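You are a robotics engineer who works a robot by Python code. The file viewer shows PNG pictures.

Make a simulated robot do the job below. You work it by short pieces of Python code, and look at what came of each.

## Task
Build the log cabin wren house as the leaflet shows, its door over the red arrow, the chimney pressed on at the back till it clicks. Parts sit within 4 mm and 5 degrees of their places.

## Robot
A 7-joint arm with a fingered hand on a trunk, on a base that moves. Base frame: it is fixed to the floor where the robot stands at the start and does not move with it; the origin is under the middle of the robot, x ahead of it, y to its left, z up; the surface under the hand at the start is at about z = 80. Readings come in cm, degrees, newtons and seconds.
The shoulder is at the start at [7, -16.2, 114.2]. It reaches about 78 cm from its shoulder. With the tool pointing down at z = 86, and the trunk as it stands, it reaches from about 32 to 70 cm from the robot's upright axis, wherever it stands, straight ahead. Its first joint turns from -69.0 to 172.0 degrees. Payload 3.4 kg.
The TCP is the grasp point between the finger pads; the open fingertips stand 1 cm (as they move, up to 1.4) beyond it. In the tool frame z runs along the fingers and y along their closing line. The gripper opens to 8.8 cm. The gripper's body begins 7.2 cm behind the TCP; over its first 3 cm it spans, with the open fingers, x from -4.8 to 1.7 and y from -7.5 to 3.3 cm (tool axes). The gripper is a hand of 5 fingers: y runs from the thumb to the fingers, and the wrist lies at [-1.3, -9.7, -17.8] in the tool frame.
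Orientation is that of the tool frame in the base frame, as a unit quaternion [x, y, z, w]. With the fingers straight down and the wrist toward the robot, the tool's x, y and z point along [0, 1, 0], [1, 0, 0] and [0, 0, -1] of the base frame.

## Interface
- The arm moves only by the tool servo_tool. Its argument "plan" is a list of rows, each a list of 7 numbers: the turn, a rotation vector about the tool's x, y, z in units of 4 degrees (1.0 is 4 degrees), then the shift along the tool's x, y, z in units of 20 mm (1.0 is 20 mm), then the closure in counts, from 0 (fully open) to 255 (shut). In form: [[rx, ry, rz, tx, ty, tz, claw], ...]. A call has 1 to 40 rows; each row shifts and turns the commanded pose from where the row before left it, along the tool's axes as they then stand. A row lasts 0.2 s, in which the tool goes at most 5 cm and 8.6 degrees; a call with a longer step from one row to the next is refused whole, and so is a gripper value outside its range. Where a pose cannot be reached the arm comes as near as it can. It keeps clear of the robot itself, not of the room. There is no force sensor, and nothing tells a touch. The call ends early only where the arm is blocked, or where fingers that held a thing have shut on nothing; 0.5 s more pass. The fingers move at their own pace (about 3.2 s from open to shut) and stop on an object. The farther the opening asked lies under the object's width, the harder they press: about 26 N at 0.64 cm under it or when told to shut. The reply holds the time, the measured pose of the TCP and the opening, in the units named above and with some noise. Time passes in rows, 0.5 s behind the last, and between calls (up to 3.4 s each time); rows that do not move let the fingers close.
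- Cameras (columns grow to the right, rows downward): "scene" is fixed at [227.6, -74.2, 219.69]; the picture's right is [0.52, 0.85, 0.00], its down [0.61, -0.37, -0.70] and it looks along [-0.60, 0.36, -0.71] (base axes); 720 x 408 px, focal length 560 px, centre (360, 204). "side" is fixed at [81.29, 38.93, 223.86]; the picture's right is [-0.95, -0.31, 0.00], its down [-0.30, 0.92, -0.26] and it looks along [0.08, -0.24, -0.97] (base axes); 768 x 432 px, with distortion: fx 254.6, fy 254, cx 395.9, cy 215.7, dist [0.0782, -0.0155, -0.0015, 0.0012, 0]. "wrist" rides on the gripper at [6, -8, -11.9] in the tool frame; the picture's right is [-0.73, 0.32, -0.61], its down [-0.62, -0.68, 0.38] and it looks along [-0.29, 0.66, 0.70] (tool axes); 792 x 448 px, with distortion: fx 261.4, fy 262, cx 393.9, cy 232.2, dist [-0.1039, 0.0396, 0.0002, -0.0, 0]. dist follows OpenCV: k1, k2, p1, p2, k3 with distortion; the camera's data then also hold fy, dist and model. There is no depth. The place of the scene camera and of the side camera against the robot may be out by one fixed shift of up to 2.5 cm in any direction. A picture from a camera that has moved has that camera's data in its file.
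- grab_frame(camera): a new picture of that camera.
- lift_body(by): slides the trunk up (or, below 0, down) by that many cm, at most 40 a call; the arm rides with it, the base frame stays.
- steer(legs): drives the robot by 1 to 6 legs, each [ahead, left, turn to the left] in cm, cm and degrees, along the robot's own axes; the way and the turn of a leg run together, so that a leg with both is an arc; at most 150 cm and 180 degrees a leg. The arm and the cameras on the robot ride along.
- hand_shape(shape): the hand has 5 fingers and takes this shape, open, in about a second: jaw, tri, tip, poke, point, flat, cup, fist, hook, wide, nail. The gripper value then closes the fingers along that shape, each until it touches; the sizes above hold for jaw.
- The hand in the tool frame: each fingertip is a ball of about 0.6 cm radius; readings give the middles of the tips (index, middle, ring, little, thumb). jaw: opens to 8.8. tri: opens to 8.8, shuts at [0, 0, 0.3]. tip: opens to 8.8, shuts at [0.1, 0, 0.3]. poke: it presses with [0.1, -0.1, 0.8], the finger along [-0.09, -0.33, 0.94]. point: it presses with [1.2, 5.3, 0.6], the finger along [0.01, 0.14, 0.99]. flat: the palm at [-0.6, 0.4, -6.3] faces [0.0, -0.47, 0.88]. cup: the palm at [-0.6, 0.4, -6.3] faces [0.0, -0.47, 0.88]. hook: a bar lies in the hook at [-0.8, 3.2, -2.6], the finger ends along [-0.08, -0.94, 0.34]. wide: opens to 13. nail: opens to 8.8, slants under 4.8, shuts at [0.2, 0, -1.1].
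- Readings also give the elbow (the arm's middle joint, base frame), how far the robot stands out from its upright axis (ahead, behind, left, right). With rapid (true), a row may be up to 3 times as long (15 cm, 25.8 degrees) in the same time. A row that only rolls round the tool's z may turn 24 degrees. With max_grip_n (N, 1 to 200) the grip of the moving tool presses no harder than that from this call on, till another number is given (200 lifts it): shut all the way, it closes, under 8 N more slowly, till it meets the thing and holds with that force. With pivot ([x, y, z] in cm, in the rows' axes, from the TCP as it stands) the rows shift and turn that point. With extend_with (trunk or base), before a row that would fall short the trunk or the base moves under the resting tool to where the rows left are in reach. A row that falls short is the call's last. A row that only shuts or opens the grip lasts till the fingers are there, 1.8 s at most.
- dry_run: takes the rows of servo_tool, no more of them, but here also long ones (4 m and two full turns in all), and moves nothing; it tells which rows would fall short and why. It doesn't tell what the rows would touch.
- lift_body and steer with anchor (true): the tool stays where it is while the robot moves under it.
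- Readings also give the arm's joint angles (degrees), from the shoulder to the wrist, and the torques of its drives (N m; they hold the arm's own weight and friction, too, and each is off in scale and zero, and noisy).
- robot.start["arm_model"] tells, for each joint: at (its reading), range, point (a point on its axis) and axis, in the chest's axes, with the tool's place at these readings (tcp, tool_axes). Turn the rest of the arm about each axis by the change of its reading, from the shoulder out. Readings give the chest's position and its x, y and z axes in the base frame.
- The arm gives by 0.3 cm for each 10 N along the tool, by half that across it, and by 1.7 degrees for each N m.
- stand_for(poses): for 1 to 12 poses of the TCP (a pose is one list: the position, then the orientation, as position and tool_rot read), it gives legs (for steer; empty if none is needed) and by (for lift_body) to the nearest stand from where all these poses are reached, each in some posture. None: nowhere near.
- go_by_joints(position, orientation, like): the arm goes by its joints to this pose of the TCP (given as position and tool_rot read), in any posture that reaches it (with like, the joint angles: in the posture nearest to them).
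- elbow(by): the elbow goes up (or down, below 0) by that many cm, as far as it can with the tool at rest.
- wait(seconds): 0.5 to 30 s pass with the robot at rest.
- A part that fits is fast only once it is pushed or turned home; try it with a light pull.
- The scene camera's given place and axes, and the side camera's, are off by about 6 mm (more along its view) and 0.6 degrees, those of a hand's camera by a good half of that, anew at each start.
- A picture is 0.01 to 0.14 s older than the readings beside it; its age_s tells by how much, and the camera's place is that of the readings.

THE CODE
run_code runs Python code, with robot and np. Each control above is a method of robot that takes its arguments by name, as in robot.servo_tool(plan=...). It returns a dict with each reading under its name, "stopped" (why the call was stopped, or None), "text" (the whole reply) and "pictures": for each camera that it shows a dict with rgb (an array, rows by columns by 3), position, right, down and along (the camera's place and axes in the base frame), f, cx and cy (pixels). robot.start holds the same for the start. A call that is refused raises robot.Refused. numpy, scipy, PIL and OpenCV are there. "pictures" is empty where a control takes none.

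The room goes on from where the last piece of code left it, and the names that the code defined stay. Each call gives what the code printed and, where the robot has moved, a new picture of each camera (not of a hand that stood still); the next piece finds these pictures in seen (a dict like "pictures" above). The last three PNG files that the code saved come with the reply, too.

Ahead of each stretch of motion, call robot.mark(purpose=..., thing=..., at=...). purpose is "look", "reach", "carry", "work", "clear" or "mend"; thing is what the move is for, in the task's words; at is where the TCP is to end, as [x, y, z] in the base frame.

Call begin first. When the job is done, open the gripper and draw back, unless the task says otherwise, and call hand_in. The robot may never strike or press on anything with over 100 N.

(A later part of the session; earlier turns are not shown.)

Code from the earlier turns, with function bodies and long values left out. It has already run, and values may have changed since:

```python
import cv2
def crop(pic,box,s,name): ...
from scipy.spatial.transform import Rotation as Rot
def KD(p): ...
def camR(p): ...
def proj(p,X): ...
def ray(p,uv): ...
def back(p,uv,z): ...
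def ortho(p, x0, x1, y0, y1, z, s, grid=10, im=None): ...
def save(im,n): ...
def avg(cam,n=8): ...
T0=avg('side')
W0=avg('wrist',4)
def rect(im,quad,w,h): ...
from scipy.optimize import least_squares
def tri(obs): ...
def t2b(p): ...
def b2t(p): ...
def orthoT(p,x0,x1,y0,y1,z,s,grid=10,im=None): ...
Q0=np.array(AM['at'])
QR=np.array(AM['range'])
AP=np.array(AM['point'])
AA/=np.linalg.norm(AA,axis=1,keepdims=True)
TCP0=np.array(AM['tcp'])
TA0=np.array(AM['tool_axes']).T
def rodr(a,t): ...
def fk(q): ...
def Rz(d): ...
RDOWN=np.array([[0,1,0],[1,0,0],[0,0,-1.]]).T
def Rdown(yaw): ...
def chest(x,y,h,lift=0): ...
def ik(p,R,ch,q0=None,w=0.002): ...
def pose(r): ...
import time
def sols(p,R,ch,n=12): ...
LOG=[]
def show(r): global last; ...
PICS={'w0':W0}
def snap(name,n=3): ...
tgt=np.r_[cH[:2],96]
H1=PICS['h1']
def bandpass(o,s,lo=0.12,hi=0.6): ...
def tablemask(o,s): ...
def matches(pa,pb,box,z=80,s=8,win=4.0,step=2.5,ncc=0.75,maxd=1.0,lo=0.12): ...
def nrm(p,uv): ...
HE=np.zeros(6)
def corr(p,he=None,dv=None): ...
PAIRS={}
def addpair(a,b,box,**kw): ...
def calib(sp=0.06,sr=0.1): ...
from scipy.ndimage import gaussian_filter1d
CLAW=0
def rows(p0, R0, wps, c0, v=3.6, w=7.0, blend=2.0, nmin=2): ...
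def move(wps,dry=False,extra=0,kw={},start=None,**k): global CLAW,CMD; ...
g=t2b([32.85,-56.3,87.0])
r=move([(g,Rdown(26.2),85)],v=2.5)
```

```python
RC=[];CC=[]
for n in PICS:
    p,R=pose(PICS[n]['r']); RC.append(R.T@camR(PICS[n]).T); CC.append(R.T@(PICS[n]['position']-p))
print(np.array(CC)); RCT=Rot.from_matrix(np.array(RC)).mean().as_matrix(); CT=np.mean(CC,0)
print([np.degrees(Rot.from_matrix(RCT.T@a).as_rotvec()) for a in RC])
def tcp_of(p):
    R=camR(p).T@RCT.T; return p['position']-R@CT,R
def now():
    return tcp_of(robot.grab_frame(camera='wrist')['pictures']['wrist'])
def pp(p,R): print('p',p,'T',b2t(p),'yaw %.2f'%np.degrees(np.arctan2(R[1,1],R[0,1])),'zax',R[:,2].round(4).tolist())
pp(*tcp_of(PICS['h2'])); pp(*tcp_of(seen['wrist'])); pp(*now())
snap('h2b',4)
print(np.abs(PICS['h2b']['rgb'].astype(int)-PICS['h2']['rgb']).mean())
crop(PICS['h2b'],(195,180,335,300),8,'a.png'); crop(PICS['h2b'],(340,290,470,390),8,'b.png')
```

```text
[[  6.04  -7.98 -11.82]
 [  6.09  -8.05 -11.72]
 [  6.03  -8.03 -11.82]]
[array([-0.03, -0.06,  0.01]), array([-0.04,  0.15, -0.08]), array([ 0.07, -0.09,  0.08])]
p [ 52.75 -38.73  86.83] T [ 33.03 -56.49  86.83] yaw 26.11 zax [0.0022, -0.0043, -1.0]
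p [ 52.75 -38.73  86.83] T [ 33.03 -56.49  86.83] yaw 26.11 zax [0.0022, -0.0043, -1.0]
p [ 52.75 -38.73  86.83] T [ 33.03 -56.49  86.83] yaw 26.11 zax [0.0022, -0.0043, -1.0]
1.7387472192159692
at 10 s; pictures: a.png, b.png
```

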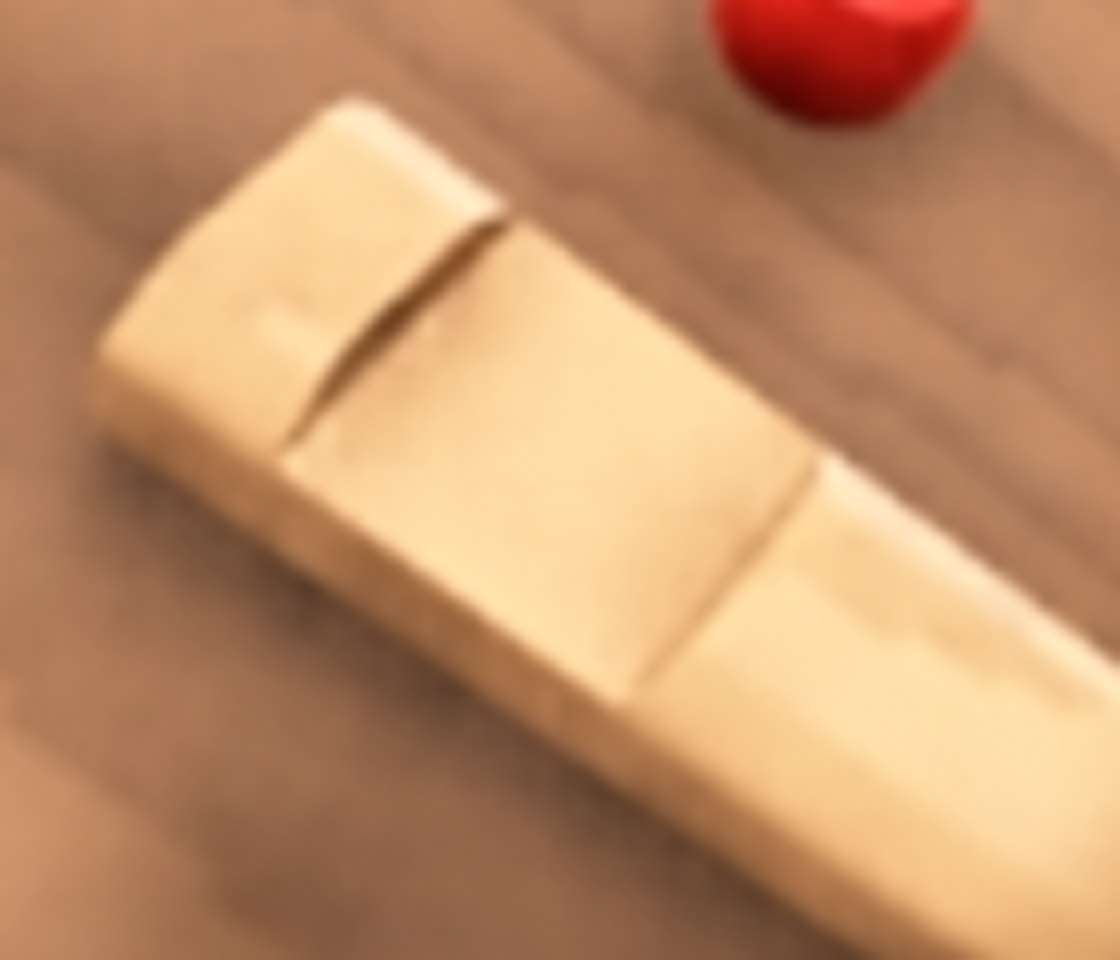

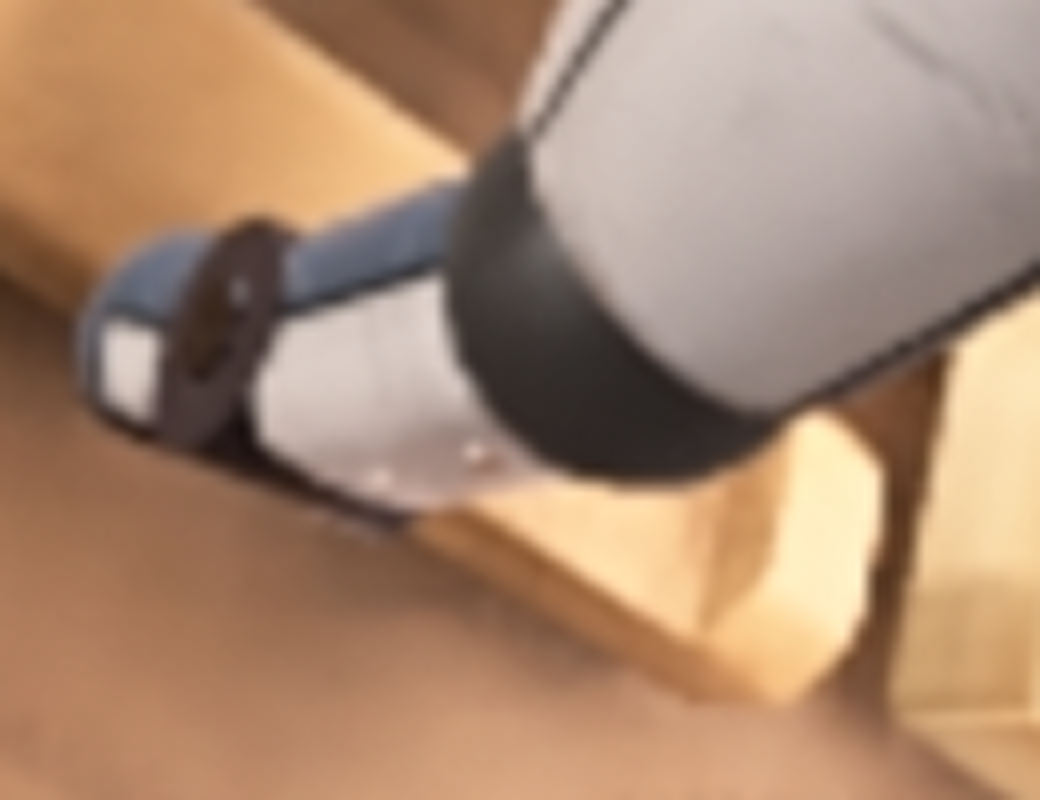

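```python
from scipy.spatial import ConvexHull
from scipy.ndimage import map_coordinates
def prism(poly,x0,x1): return np.array([[x,y,z] for x in (x0,x1) for y,z in poly])
def logmodel(G,half=False):
    L,s,n,w,h,c,d=[G[k] for k in 'L s n w h c d'.split()]
    octa=[(w,d),(w-c,h),(-w+c,h),(-w,d),(-w,-d),(-w+c,-h),(w-c,-h),(w,-d)]
    core=[(w,d),(-w,d),(-w,-d),(w,-d)]
    if half: octa=octa[:4]+[(-w,0),(w,0)]; core=core[:2]+[(-w,0),(w,0)]
    segs=[(-L,-s-n),(-s+n,s-n),(s+n,L)]
    cv=[prism(octa,*a) for a in segs]+[prism(core,-L,L)]
    E=[]
    for y,z in core: E.append([[-L,y,z],[L,y,z]])
    for a,b in segs:
        for y,z in octa:
            if abs(z)==h: E.append([[a,y,z],[b,y,z]])
        for x in (a,b):
            for i in range(len(octa)):
                p,q=octa[i],octa[(i+1)%len(octa)]
                if abs(x)!=L and p[0]==q[0]: continue
                E.append([[x,*p],[x,*q]])
            if abs(x)!=L:
                for z in ((d,) if half else (d,-d)): E.append([[x,-w,z],[x,w,z]])
    return np.array(E,float),cv
def hulls(cv): return [np.unique(ConvexHull(c).equations.round(6),axis=0) for c in cv]
def visible(X,cam,HS,eps=0.02):
    vis=np.ones(len(X),bool); D=cam-X
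    for H in HS:
        a=X@H[:,:3].T+H[:,3]+eps; b=D@H[:,:3].T
        with np.errstate(divide='ignore',invalid='ignore'): t=-a/b
        lo=np.where(b<0,t,-np.inf).max(1); hi=np.where(b>0,t,np.inf).min(1)
        vis&=~((np.maximum(lo,0)<np.minimum(hi,1)))
    return vis
def xf(m,p,R): return m[0]@R.T+p,[c@R.T+p for c in m[1]]
def handmask(pic):
    f=cv2.GaussianBlur(pic['rgb'].astype(np.float32),(0,0),0.8)+1
    m=((f[...,2]/f[...,0]>0.80)&(f[...,1]/f[...,2]<1.06))|(f.max(2)<45)
    reg=np.zeros(m.shape,np.uint8); cv2.fillPoly(reg,[np.array([[325,390],[335,300],[355,235],[400,195],[465,170],[520,175],[640,225],[792,190],[792,448],[555,448],[550,400],[490,325],[420,362],[370,385]])],1)
    m=cv2.morphologyEx((m&(reg>0)).astype(np.uint8),cv2.MORPH_CLOSE,np.ones((7,7),np.uint8))
    cv2.fillPoly(m,[np.array([[400,335],[410,285],[455,238],[460,190],[500,180],[630,235],[792,198],[792,448],[560,448],[555,392],[490,312],[425,345]])],1)
    return cv2.dilate(m,np.ones((7,7),np.uint8))>0
def samples(E,ds=0.2):
    I=[];Tt=[]
    for i,e in enumerate(E):
        l=np.linalg.norm(e[1]-e[0]); n=max(1,int(l/ds)); I+=[i]*n; Tt+=list((np.arange(n)+.5)/n)
    return np.array(I),np.array(Tt)
def pts(E,I,Tt): return E[I,0]*(1-Tt[:,None])+E[I,1]*Tt[:,None]
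PIX=np.array([-0.5,-0.5])*0
def overlay(pic,models,box=None,s=5,occ=None,col=(0,0,255),pad=15):
    HS=hulls([c for m in models for c in m[1]]+(occ or []))
    E=np.concatenate([m[0] for m in models]); I,Tt=samples(E,0.12); X=pts(E,I,Tt)
    X=X[visible(X,pic['position'],HS)]; uv=proj(pic,X)
    Hh,Ww=pic['rgb'].shape[:2]
    if box is None:
        box=(int(max(0,uv[:,0].min()-pad)),int(max(0,uv[:,1].min()-pad)),int(min(Ww,uv[:,0].max()+pad)),int(min(Hh,uv[:,1].max()+pad)))
        s=min(1300/(box[2]-box[0]),1000/(box[3]-box[1]))
    x0,y0,x1,y1=box
    o=cv2.resize(pic['rgb'][y0:y1,x0:x1],None,fx=s,fy=s,interpolation=cv2.INTER_CUBIC)
    for u,v in uv: cv2.circle(o,(int(round((u-x0+.5)*s-.5)),int(round((v-y0+.5)*s-.5))),1,col,-1)
    return o
def findedges(pic,E,HS,rad,thr=3.0,mask=None,ds=0.2,sep=2.0):
    I,Tt=samples(E,ds); X=pts(E,I,Tt); ok=visible(X,pic['position'],HS)
    cc=(X-pic['position'])@camR(pic).T; ok&=(cc[:,2]>0)&(np.hypot(cc[:,0],cc[:,1])<2*cc[:,2])
    uv=proj(pic,X); Hh,Ww=pic['rgb'].shape[:2]
    ok&=(uv[:,0]>4)&(uv[:,0]<Ww-5)&(uv[:,1]>4)&(uv[:,1]<Hh-5)
    I,Tt,X,uv=I[ok],Tt[ok],X[ok],uv[ok]
    if mask is not None:
        ok=~mask[uv[:,1].round().astype(int),uv[:,0].round().astype(int)]; I,Tt,X,uv=I[ok],Tt[ok],X[ok],uv[ok]
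    if len(I)==0: return I,Tt,uv,uv,Tt
    dE=E[I,1]-E[I,0]; t=proj(pic,X+dE/np.linalg.norm(dE,axis=1,keepdims=True)*0.01)-uv; ln=np.linalg.norm(t,axis=1); t/=ln[:,None]; nn=np.c_[-t[:,1],t[:,0]]
    if '_f' not in pic: pic['_f']=cv2.GaussianBlur(pic['rgb'].astype(np.float32),(0,0),0.5)
    o=np.arange(-rad-0.75,rad+0.76,0.25)
    prof=0
    for k in (-1,0,1):
        Q=uv[:,None]+nn[:,None]*o[None,:,None]+t[:,None]*k
        prof=prof+np.stack([map_coordinates(pic['_f'][...,ch],[Q[...,1],Q[...,0]],order=1,mode='nearest') for ch in range(3)],-1)/3
    prof=255*(prof/255)**1.0
    g=np.linalg.norm(prof[:,4:]-prof[:,:-4],axis=-1)/3**.5; oo=o[2:-2]
    pk=(g[:,1:-1]>=g[:,:-2])&(g[:,1:-1]>g[:,2:]); sc=np.where(pk,g[:,1:-1]*np.exp(-0.5*(oo[1:-1]/rad)**2),0)
    k=sc.argmax(1)+1; r=np.arange(len(k)); a,b,c=g[r,k-1],g[r,k],g[r,k+1]
    off=oo[k]+0.25*np.clip(0.5*(a-c)/np.minimum(a-2*b+c,-1e-6),-1,1); ok=(sc.max(1)>0)&(b>thr)
    F=uv+nn*off[:,None]
    # drop a find that lies nearer to another, parallel model edge
    dd=F[:,None]-uv[None]; dn=np.abs((dd*nn[None]).sum(-1)); dt=np.abs((dd*t[None]).sum(-1))
    oth=(I[:,None]!=I[None])&(np.abs(t@t.T)>0.9)&(dt<np.maximum(ln*100*ds,1)[None]*0.7)&(dn<np.abs(off)[:,None]-0.05)
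    ok&=~oth.any(1)
    wt=np.clip(b/15,0.2,1)*np.sqrt(np.clip(ln*100*ds/2,0.05,1))
    return I[ok],Tt[ok],F[ok],nn[ok],wt[ok]
def fit(fun,x0,sd,pics,rads=(4,3,2,1.5,1.5),occ=None,masks=None,thr=3.0,verbose=True,ds=0.2):
    # fun(x,i) -> (edges, convex pieces) in the frame of picture i
    x=np.array(x0,float); x0=x.copy(); sd=np.array(sd,float)
    if masks is None: masks=[handmask(p) if p['rgb'].shape[1]==792 else None for p in pics]
    for rad in rads:
        obs=[]
        for i,p in enumerate(pics):
            E,cv=fun(x,i); obs.append(findedges(p,E,hulls(cv+(occ[i] if occ else [])),rad,thr,masks[i],ds))
        def f(x):
            out=[(x-x0)/sd]
            for i,(p,(I,Tt,F,nn,wt)) in enumerate(zip(pics,obs)):
                if len(I)==0: continue
                e=((proj(p,pts(fun(x,i)[0],I,Tt))-F)*nn).sum(1); k=rad/3
                out.append(wt*np.sign(e)*k*np.sqrt(np.log1p((e/k)**2))/0.6)
            return np.concatenate(out)
        s=least_squares(f,x,x_scale=sd,diff_step=None); x=s.x
    C=np.sqrt(np.diag(np.linalg.inv(s.jac.T@s.jac)))
    if verbose: print('fit',x.round(3).tolist(),'\n  sd',C.round(3).tolist(),'n',[len(o[0]) for o in obs],'rms %.2f'%np.sqrt(np.mean(s.fun[len(x):]**2)))
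    return x
HE,ZT,DV=calib()
GL=dict(L=10,s=7,n=1.65,w=1.5,h=1.5,c=0.7,d=0.75)
pics=[corr(PICS[n]) for n in ('h2b','h1','w0')]
keys='L s n w h c d'.split()
def fun(x,i):
    G=dict(zip(keys,x[3:10])); dv=np.zeros(3) if i==0 else x[10+3*(i-1):13+3*(i-1)]
    return xf(logmodel(G),t2b([x[0],x[1],ZT+G['h']])+dv,Rz(90+x[2]))
x=fit(fun,[32.9,-56.6,25.7]+[GL[k] for k in keys]+[0]*6,[1,1,3]+[.3]*7+[.1]*6,pics,rads=(5,4,3,2,1.5,1.5))
for i,n in enumerate('abc'): save(overlay(pics[i],[fun(x,i)]),n+'.png')
```

```text
he [-0.15  0.04  0.07  0.26  0.02  0.17] z 79.79 sd [0.17 0.13 0.19 0.29 0.28 0.31 0.35] rms 0.81
fit [33.22, -56.673, 26.536, 10.029, 6.997, 1.65, 1.492, 1.454, 0.562, 0.676, -0.084, -0.017, -0.049, -0.071, -0.143, 0.003] 
  sd [0.011, 0.014, 0.028, 0.022, 0.016, 0.008, 0.004, 0.019, 0.015, 0.01, 0.012, 0.014, 0.045, 0.015, 0.052, 0.045] n [372, 378, 441] rms 0.36
at 10 s; pictures: a.png, b.png, c.png
```

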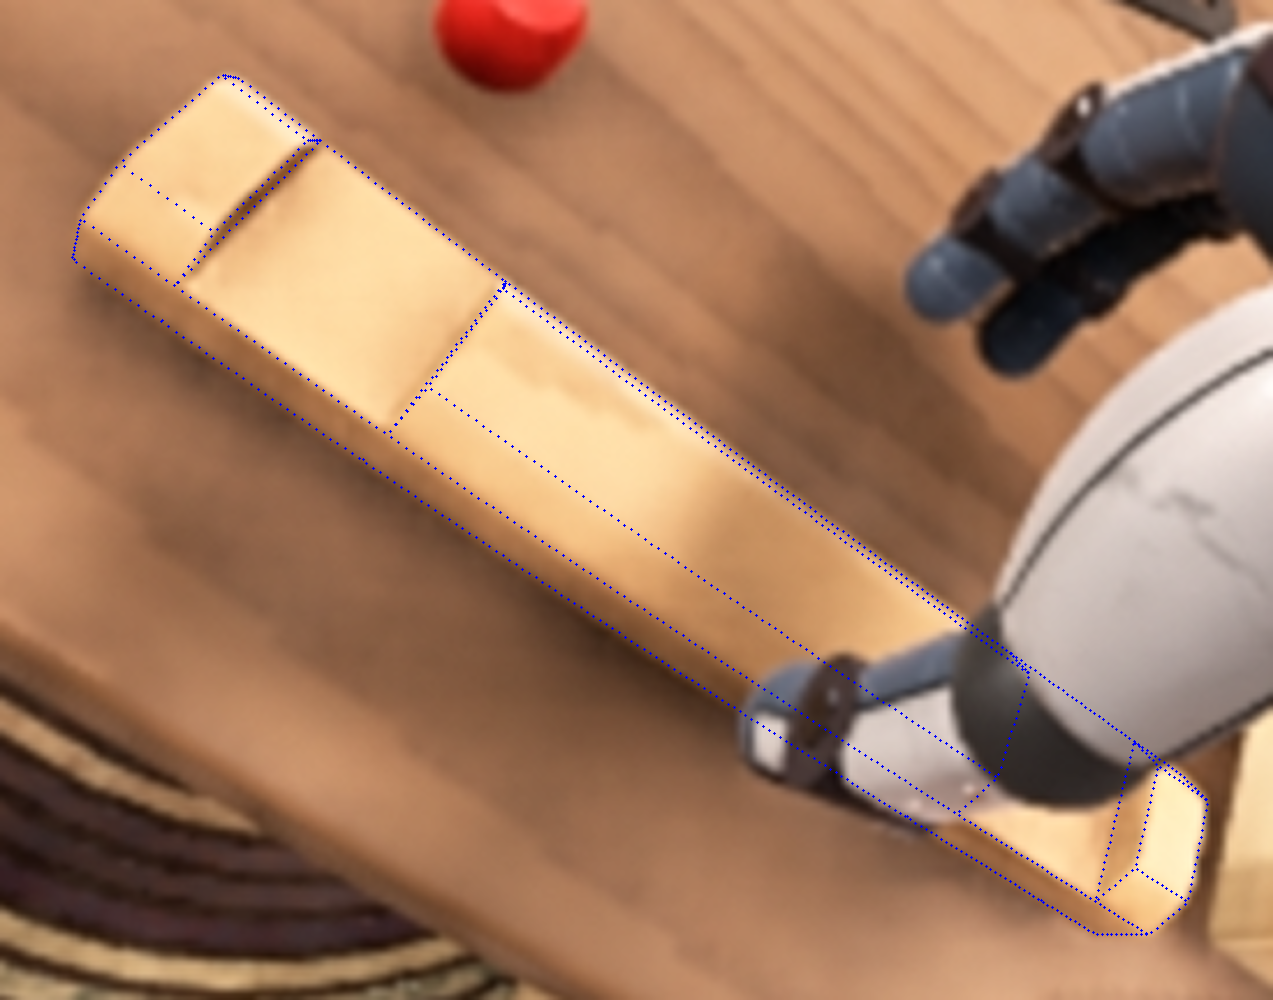

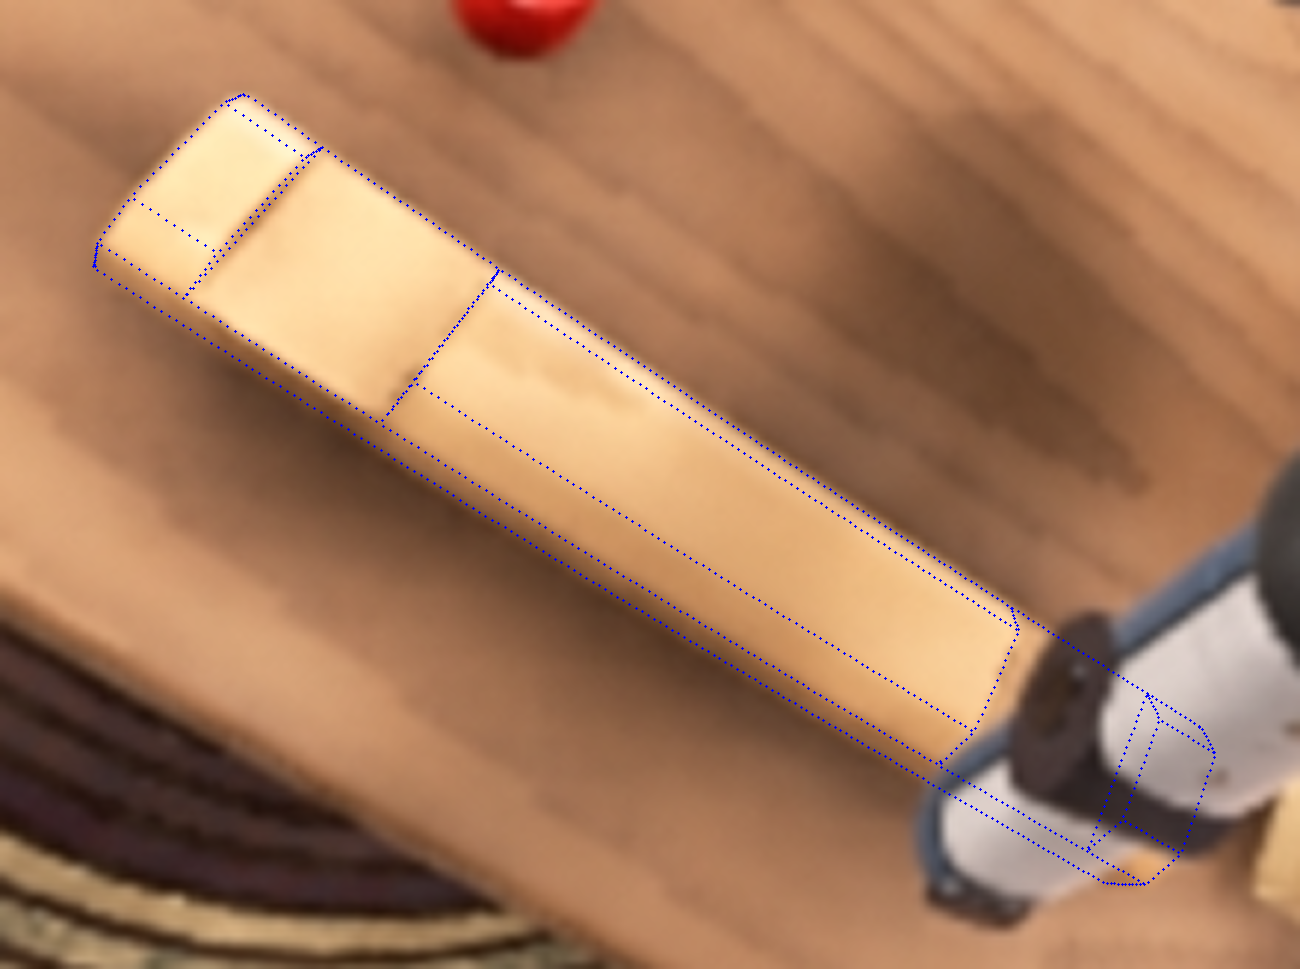

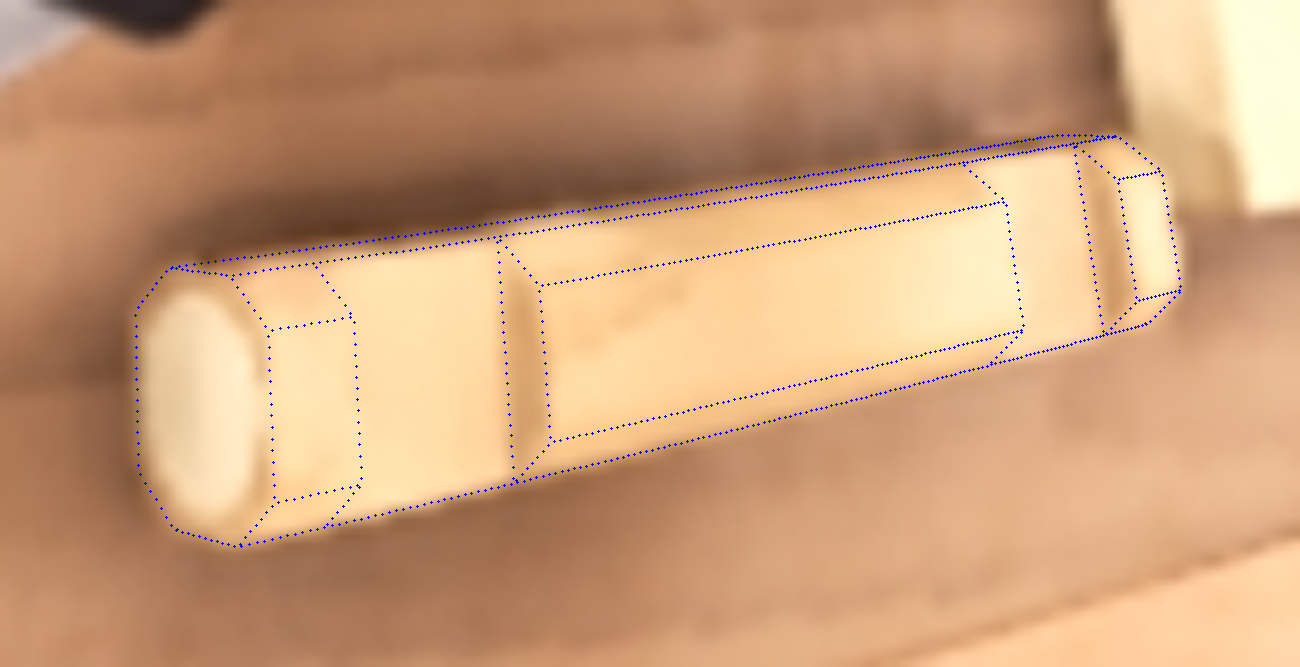

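```python
def apply_rows(p,R,pl):
    p=p.copy()
    for a in pl: p=p+R@np.array(a[3:6])*2; R=R@Rot.from_rotvec(np.radians(np.array(a[:3])*4)).as_matrix()
    return p,R
# commanded pose so far
pm,Rm=pose(PICS['h1']['r']); AIM=apply_rows(tgt,Rdown(26),rows(pm,Rm,[(g,Rdown(26.2),85)],0,v=2.5)); pp(*AIM)
def move(wps,dry=False,extra=0,kw={},**k):
    global CLAW,AIM
    pl=rows(*AIM,wps,CLAW,**k); pl+=[[0,0,0,0,0,0,pl[-1][6]]]*extra
    d=robot.dry_run(plan=pl)['text']
    if dry or not d.startswith('every row is in reach'):
        print(len(pl),d)
        if not dry: raise RuntimeError('not in reach')
        return None
    r=robot.servo_tool(plan=pl,**kw); CLAW=pl[-1][6]; AIM=apply_rows(*AIM,pl)
    show(r); p,R=now(); print('   err T',b2t(p-AIM[0]),b2t(np.degrees(Rot.from_matrix(R@AIM[1].T).as_rotvec())),len(pl),'rows')
    LOG.append((AIM,(p,R),r['joint angles'],r['joint torques']))
    if r['stopped']: print(r['text']); raise RuntimeError('stopped')
    return r
def grip(c,n=None):
    global CLAW
    kw={} if n is None else dict(max_grip_n=n)
    r=robot.servo_tool(plan=[[0,0,0,0,0,0,c]],**kw); CLAW=c; show(r); print('   tips',r['fingertips'][:2],r['fingertips'][4]); return r
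gH=t2b([33.15,-56.6,81.55])
move([(gH,Rdown(26.5),95)],v=2.0)
snap('h3')
grip(255,16)
snap('h4')
robot.mark(purpose='carry',thing='long log',at=t2b([128,-54,92]).tolist())
move([(gH+[0,0,6],Rdown(26.5),255)],v=2.5)
snap('h5'); print(last['fingertips'])
```

```text
p [ 52.57 -38.66  86.9 ] T [ 32.89 -56.36  86.9 ] yaw 26.11 zax [0.0006, -0.0028, -1.0]
t 10.9 stop None | p [ 52.94 -38.72  81.55] T [ 33.21 -56.56  81.55] yaw 26.15 zax [0.002, -0.001, -1.0] w 5.69
   q [44.7, 48.9, -59.1, 45.2, 104.9, -40.0, -54.1] base [-0.03, 0.01, 0.1] chest [-2.27, -0.2, 124.62]
   err T [-0.02  0.06 -0.02] [-0.12 -0.04 -0.19] 4 rows
t 13.0 stop None | p [ 52.94 -38.71  81.54] T [ 33.21 -56.55  81.54] yaw 26.15 zax [0.002, -0.001, -1.0] w 2.24
   q [44.7, 48.9, -59.2, 45.3, 104.8, -40.0, -54.0] base [-0.03, 0.01, 0.1] chest [-2.27, -0.21, 124.62]
   tips [[0.72, 1.59, 0.31], [-0.83, 1.59, 0.23]] [-0.02, -2.03, 0.37]
t 14.9 stop None | p [ 52.96 -38.69  87.6 ] T [ 33.24 -56.54  87.6 ] yaw 26.24 zax [0.001, -0.003, -1.0] w 2.11
   q [50.1, 57.9, -64.7, 60.0, 100.8, -41.3, -40.3] base [-0.03, 0.01, 0.1] chest [-2.22, -0.4, 124.49]
   err T [ 0.02 -0.02 -0.06] [-0.29 -0.01 -0.19] 4 rows
[[0.72, 1.59, 0.31], [-0.83, 1.59, 0.23], [-2.09, -0.41, -5.48], [-3.08, -0.38, -5.94], [-0.02, -2.03, 0.37]]
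at 15 s; pictures: scene, wrist, side
```

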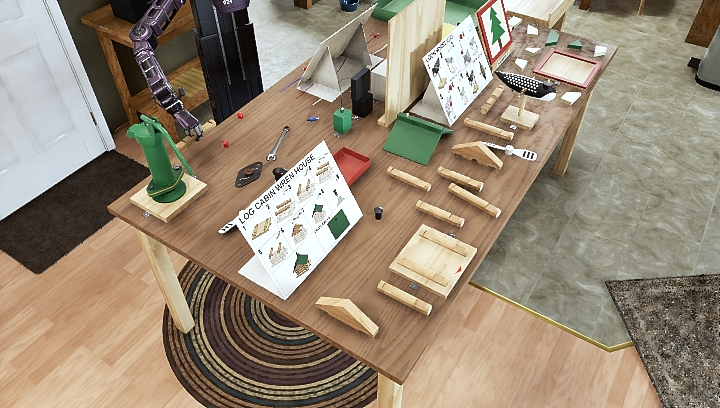

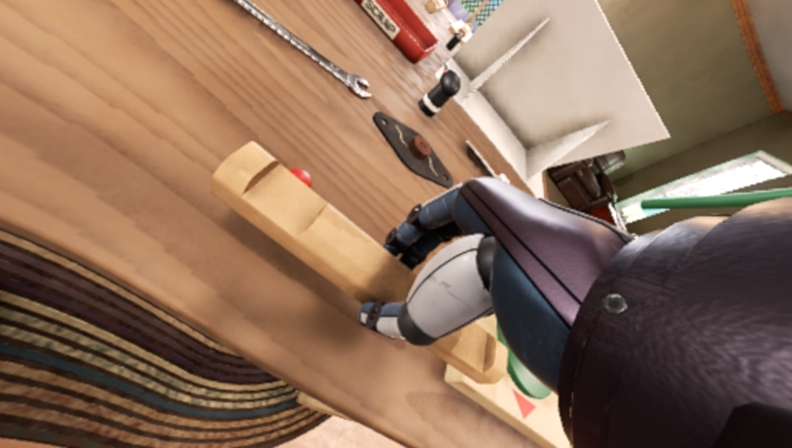

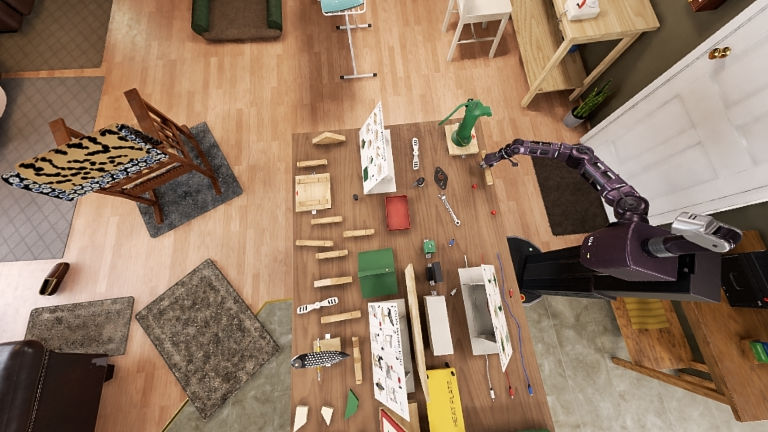

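```python
GL=dict(L=10,s=7,n=1.65,w=1.5,h=1.42,c=0.6,d=0.7); ML=logmodel(GL)
def intool(pic):
    q=dict(pic); q['position']=CT; q['right'],q['down'],q['along']=RCT.T; return corr(q)
def RV(r): return Rot.from_rotvec(np.radians(r)).as_matrix()
def inhand(name,M,x0=(0,0,0.3,0,0,0),png=None,rads=(8,6,4,3,2,1.5,1.5),sd=(.5,.5,.5,4,4,4)):
    q=intool(PICS[name]); F=np.diag([1,-1,-1.])
    fun=lambda x,i: xf(M,x[:3],RV(x[3:6])@F)
    x=fit(fun,x0,sd,[q],rads=rads)
    if png: save(overlay(q,[fun(x,0)]),png)
    return x
for n,f in (('h3','a.png'),('h4',None),('h5','b.png')): x=inhand(n,ML,png=f)
ims=[]
for n in ('h2b','h3','h5'):
    q=intool(PICS[n]); o=cv2.resize(q['rgb'][200:360,340:440],None,fx=5,fy=5,interpolation=cv2.INTER_CUBIC)
    for k in (0,1,4):
        t=np.array(q['r']['fingertips'][k]); u,v=proj(q,t)[0]; rr=0.6/np.linalg.norm(t-q['position'])*261
        cv2.circle(o,(int((u-340+.5)*5),int((v-200+.5)*5)),int(rr*5),(0,255,0),1)
    ims.append(o); print(q['r']['fingertips'],q['r']['gripper_width'])
save(np.hstack(ims),'c.png')
```

```text
fit [-0.058, -0.096, 0.273, 0.154, -0.029, -0.268] 
  sd [0.007, 0.008, 0.011, 0.236, 0.102, 0.065] n [338] rms 0.49
fit [-0.076, -0.131, 0.244, 0.495, -0.043, -0.474] 
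  sd [0.006, 0.007, 0.011, 0.24, 0.093, 0.059] n [326] rms 0.51
fit [-0.063, -0.127, 0.245, 0.669, -0.659, 0.39] 
  sd [0.006, 0.007, 0.011, 0.249, 0.096, 0.063] n [337] rms 0.49
[[0.64, 3.32, 0.4], [-0.62, 3.32, 0.29], [-2.14, -0.62, -4.69], [-2.97, -0.66, -5.36], [-0.02, -2.92, 0.33]] 5.3
[[0.74, 3.36, 0.44], [-0.7, 3.44, 0.33], [-2.09, -0.62, -4.6], [-3.15, -0.72, -5.14], [-0.02, -3.4, 0.3]] 5.69
[[0.72, 1.59, 0.31], [-0.83, 1.59, 0.23], [-2.09, -0.41, -5.48], [-3.08, -0.38, -5.94], [-0.02, -2.03, 0.37]] 2.11
at 15 s; pictures: a.png, b.png, c.png
```

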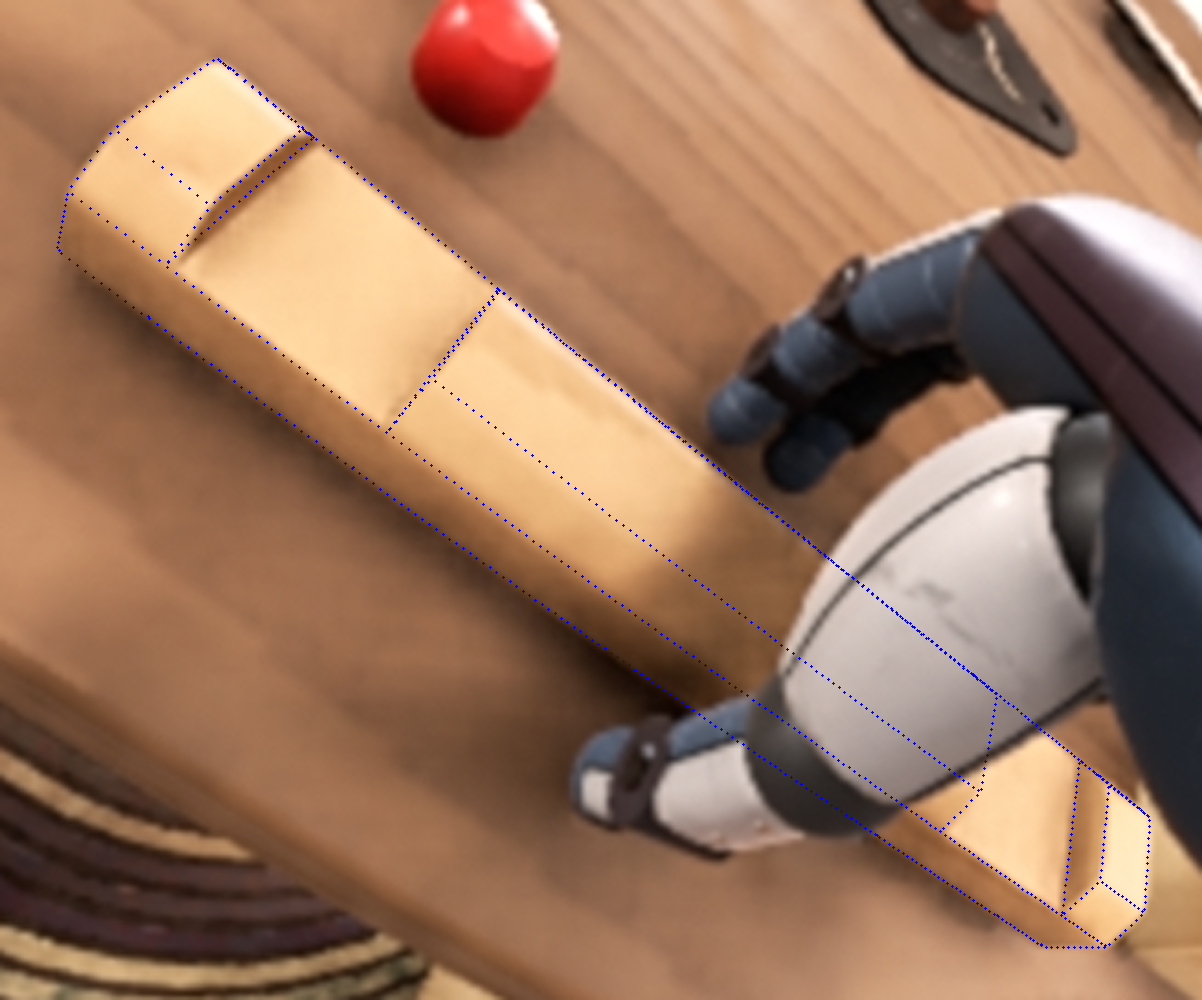

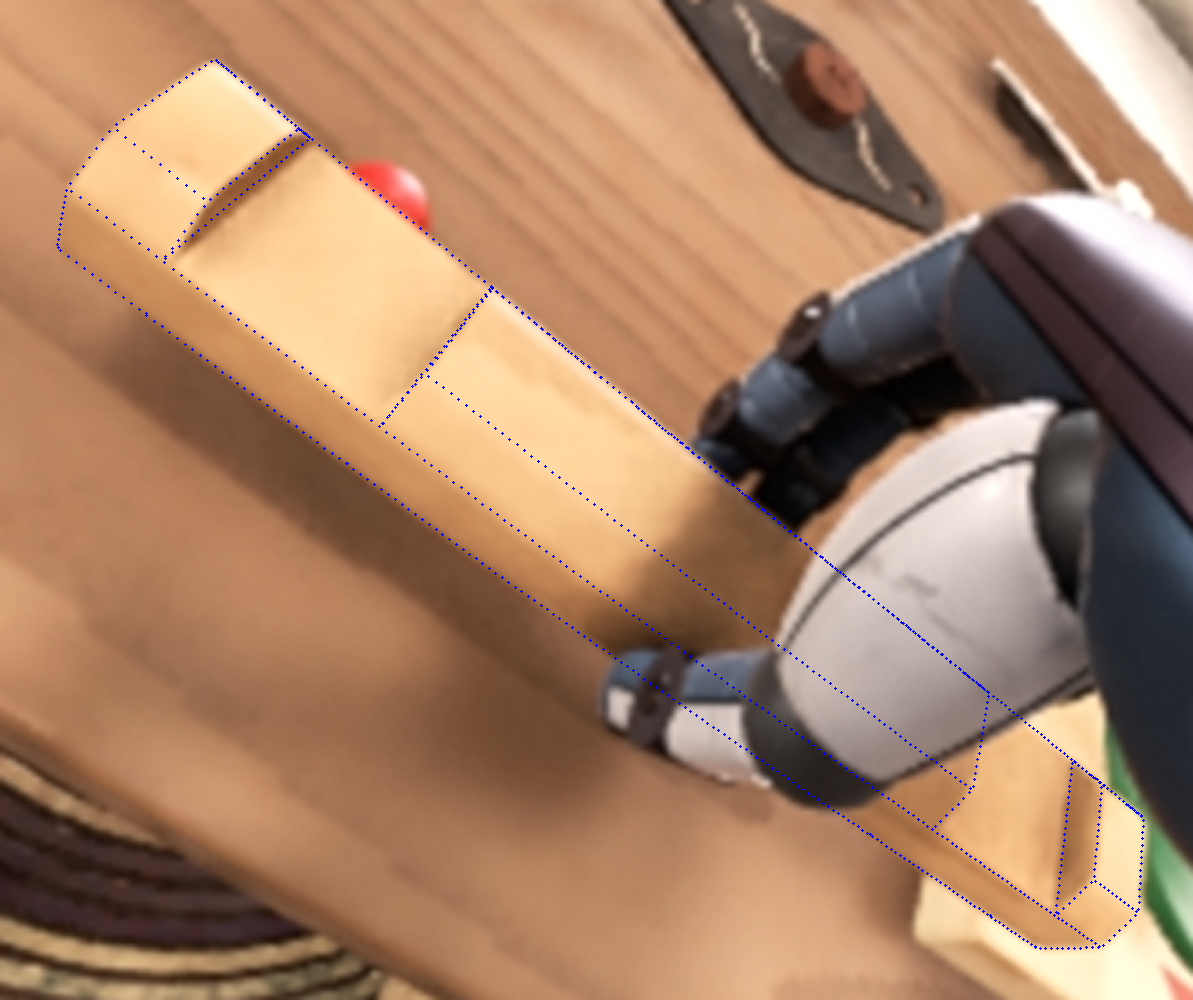

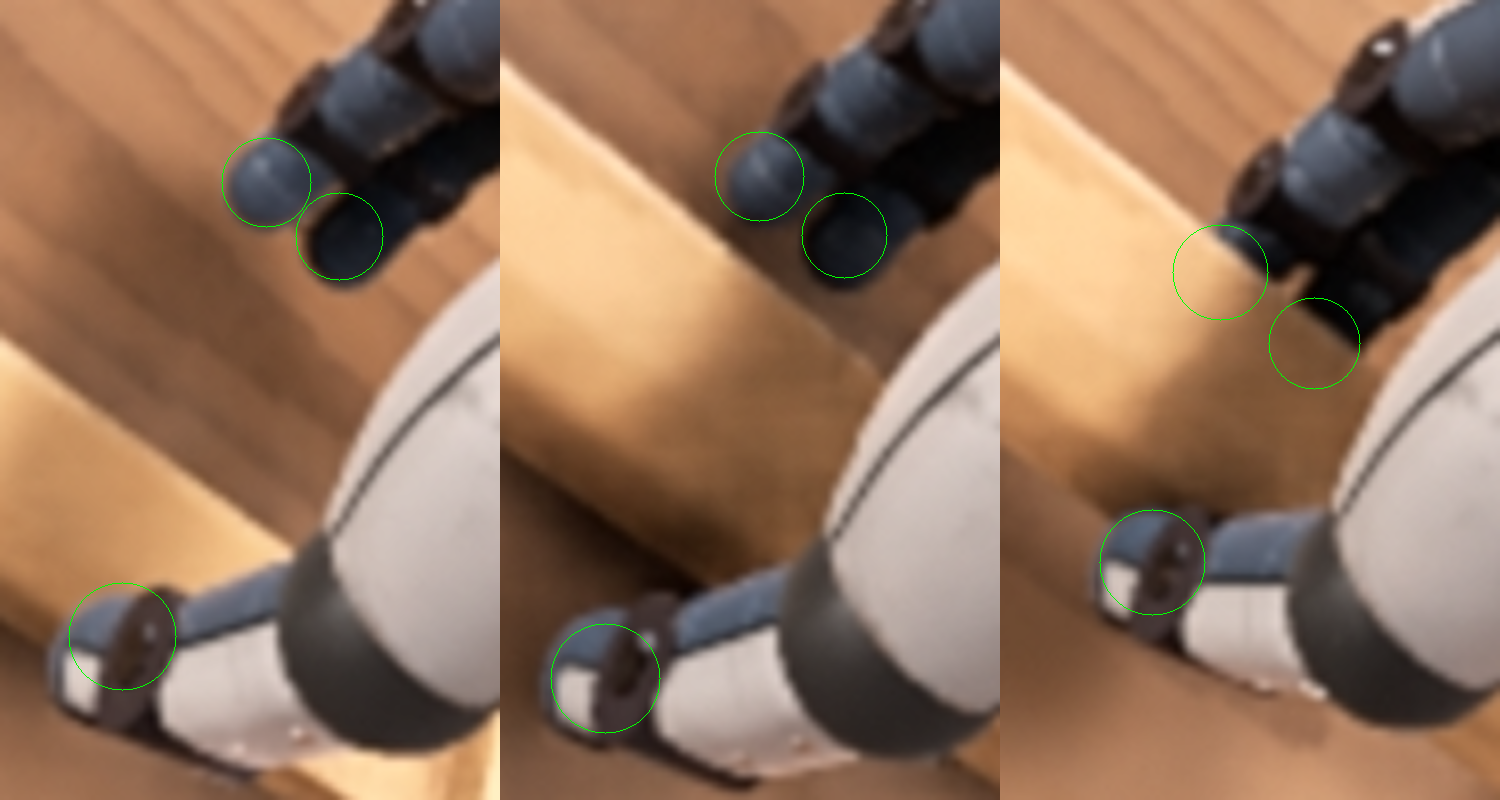

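```python
def rodrv(a,t):
    K=np.array([[0,-a[2],a[1]],[a[2],0,-a[0]],[-a[1],a[0],0]]); return np.eye(3)+np.sin(t)[:,None,None]*K+(1-np.cos(t))[:,None,None]*(K@K)
def fkv(q):
    n=len(q); R=np.tile(np.eye(3),(n,1,1)); t=np.zeros((n,3)); P_=[];A_=[]
    for i in range(7):
        P_.append(R@AP[i]+t); A_.append(R@AA[i])
        Ri=rodrv(AA[i],np.radians(q[:,i]-Q0[i])); t=np.einsum('nij,nj->ni',R,AP[i]-Ri@AP[i])+t; R=R@Ri
    return R@TCP0+t,R@TA0,np.stack(P_,1),np.stack(A_,1)
QB=QR.copy(); QB[5]=[-81,0]; QB[3]=[12,144]
def ikv(p,yaw,lift,it=40):
    cp,cR=chest(0,0,0,lift); pl=(p-cp)@cR; Rl=cR.T@(Rot.from_euler('z',np.array(yaw)[:,None],degrees=True).as_matrix()@RDOWN)
    q=np.stack([np.interp(yaw,[-45,0,45,90,135],a) for a in zip([50,50,-95,110,-10,-70,130],[52,51,-93,110,14,-60,84],[45,55,-70,100,60,-40,0],[52,48,-80,80,106,-52,-75],[55,45,-85,70,120,-70,-120])],1)
    mid=QB.mean(1); hw=(QB[:,1]-QB[:,0])/2
    for k in range(it):
        a,b,P_,A_=fkv(q)
        e=np.c_[pl-a,Rot.from_matrix(Rl@b.transpose(0,2,1)).as_rotvec()*20]
        J=np.concatenate([np.cross(A_,a[:,None]-P_),A_*20],2).transpose(0,2,1)
        Ji=J.transpose(0,2,1)@np.linalg.inv(J@J.transpose(0,2,1)+np.eye(6)*0.5)
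        g=-0.15*((q-mid)/hw)**5*(k<it-6)
        dq=(Ji@e[...,None])[...,0]+g-(Ji@(J@g[...,None]))[...,0]
        dq*=np.minimum(1,0.3/np.abs(dq).max(1,keepdims=True).clip(1e-9)); q=np.clip(q+np.degrees(dq),QB[:,0],QB[:,1])
    m=np.minimum(q-QB[:,0],QB[:,1]-q).min(1); m[np.linalg.norm(e,axis=1)>0.1]=-1
    wr=P_[:,5]; cl=np.hypot(np.maximum(wr[:,0]-15,0),np.maximum(np.abs(wr[:,1])-12,0))
    return q,np.minimum(m,(cl-7)*3)
PICK=dict(A=(134.5,-72,81.5,270),B=(126.5,-35,81.5,270),C=(108,-26,81.5,270),D=(124,-15.5,81.5,272),E=(133.5,-22.5,81.5,264),F=(120,17,81.5,274),G=(112,37.5,81.5,183),
          gp=(124,-85.5,85,272),gd=(123.5,-.5,85,272),roof=(99.5,-2.5,89,272),chim=(109.5,-47.5,83,225))
PLACE=dict(back=(128,-53.5,85,181),front=(140,-53.5,85,181),left=(134,-60.5,86,271),right=(134,-46.5,86,271),gback=(128,-53.5,94,181),gfront=(140,-53.5,94,181),proof=(134,-53.5,99,271),pchim=(128,-53.5,103,225))
ALL={**PICK,**PLACE}
ST=np.array([(u,v,h) for u in range(160,190,4) for v in range(-80,31,5) for h in range(150,231,10)],float)
def rel(st,a):
    d=np.array(a[:2])-st[:,:2]; c,s=np.cos(np.radians(st[:,2])),np.sin(np.radians(st[:,2]))
    return np.c_[c*d[:,0]+s*d[:,1],-s*d[:,0]+c*d[:,1],np.full(len(st),a[2])],a[3]-st[:,2]
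MG={}
t=time.time()
for k,a in ALL.items():
    p,y=rel(ST,a); MG[k]=np.minimum(ikv(p,y,10)[1],ikv(p+[0,0,9],y,10)[1])
print(time.time()-t)
def best(ks,n=4):
    m=np.min([MG[k] for k in ks],0); i=np.argsort(-m)[:n]; print(ks,[(ST[j].tolist(),round(m[j])) for j in i])
for ks in (['back','front','left','right','A','B','E'],['back','front','left','right','A','B','E','D'],['F','back'],['F'],['G'],['front','C','D','left','right'],['C','D','left','right'],['front','D','left','right'],['gp','gback','left','right'],['gp','gback','left','right','A','front','D'],['gp','gback','left','right','A','front','B'],['gd','gfront'],['roof'],['roof','proof'],['proof','chim','pchim']): best(ks)
print('board',b2t(back(T0,[[322,12],[343,14],[364,9]],88)),'chair',b2t(back(T0,[[128,90],[55,122]],62)),b2t(back(T0,[[221,194],[160,222]],5)),'bench',b2t(back(T0,[[563,38]],85)))
```

```text
19.56028175354004
['back', 'front', 'left', 'right', 'A', 'B', 'E'] [([168.0, -20.0, 230.0], 0), ([180.0, -60.0, 230.0], -1), ([180.0, -50.0, 170.0], -1), ([180.0, -50.0, 160.0], -1)]
['back', 'front', 'left', 'right', 'A', 'B', 'E', 'D'] [([180.0, -60.0, 230.0], -1), ([180.0, -50.0, 170.0], -1), ([180.0, -50.0, 160.0], -1), ([180.0, -50.0, 150.0], -1)]
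['F', 'back'] [([168.0, -10.0, 230.0], 2), ([172.0, -15.0, 210.0], 1), ([168.0, -15.0, 210.0], 1), ([172.0, -15.0, 220.0], 0)]
['F'] [([168.0, 5.0, 210.0], 39), ([176.0, 30.0, 230.0], 38), ([168.0, 10.0, 210.0], 38), ([176.0, 25.0, 230.0], 38)]
['G'] [([172.0, 25.0, 220.0], 36), ([160.0, 5.0, 170.0], 35), ([164.0, 10.0, 180.0], 34), ([160.0, 0.0, 160.0], 34)]
['front', 'C', 'D', 'left', 'right'] [([172.0, -15.0, 230.0], 0), ([172.0, -10.0, 230.0], 0), ([172.0, -15.0, 220.0], 0), ([172.0, -20.0, 220.0], 0)]
['C', 'D', 'left', 'right'] [([172.0, -20.0, 220.0], 20), ([172.0, -15.0, 220.0], 19), ([172.0, -25.0, 220.0], 19), ([168.0, -25.0, 210.0], 17)]
['front', 'D', 'left', 'right'] [([188.0, -20.0, 230.0], 3), ([188.0, -25.0, 220.0], 2), ([184.0, -20.0, 220.0], 2), ([184.0, -25.0, 210.0], 2)]
['gp', 'gback', 'left', 'right'] [([180.0, -75.0, 200.0], 18), ([184.0, -70.0, 210.0], 17), ([176.0, -80.0, 200.0], 14), ([176.0, -75.0, 190.0], 13)]
['gp', 'gback', 'left', 'right', 'A', 'front', 'D'] [([180.0, -60.0, 230.0], -1), ([180.0, -50.0, 170.0], -1), ([180.0, -50.0, 160.0], -1), ([180.0, -50.0, 150.0], -1)]
['gp', 'gback', 'left', 'right', 'A', 'front', 'B'] [([180.0, -60.0, 230.0], -1), ([180.0, -50.0, 170.0], -1), ([180.0, -50.0, 160.0], -1), ([180.0, -50.0, 150.0], -1)]
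['gd', 'gfront'] [([184.0, -20.0, 210.0], 3), ([188.0, -15.0, 230.0], 3), ([184.0, -20.0, 220.0], 3), ([184.0, -15.0, 220.0], 3)]
['roof'] [([160.0, 0.0, 230.0], 29), ([160.0, 5.0, 230.0], 27), ([160.0, 10.0, 230.0], 25), ([160.0, 15.0, 230.0], 23)]
['roof', 'proof'] [([164.0, 0.0, 230.0], 15), ([160.0, -5.0, 220.0], 15), ([160.0, 0.0, 230.0], 15), ([160.0, -10.0, 220.0], 15)]
['proof', 'chim', 'pchim'] [([180.0, -60.0, 220.0], 18), ([176.0, -70.0, 210.0], 18), ([180.0, -55.0, 220.0], 16), ([180.0, -60.0, 210.0], 16)]
board [[ 123.26 -176.06   88.  ]
 [ 109.53 -173.54   88.  ]
 [  95.42 -176.55   88.  ]] chair [[ 265.34 -146.82   62.  ]
 [ 307.06 -123.75   62.  ]] [[236.92 -87.87   5.  ]
 [283.43 -66.48   5.  ]] bench [[ -31.44 -142.32   85.  ]]
at 15 s; pictures: none, as the robot has not moved
```

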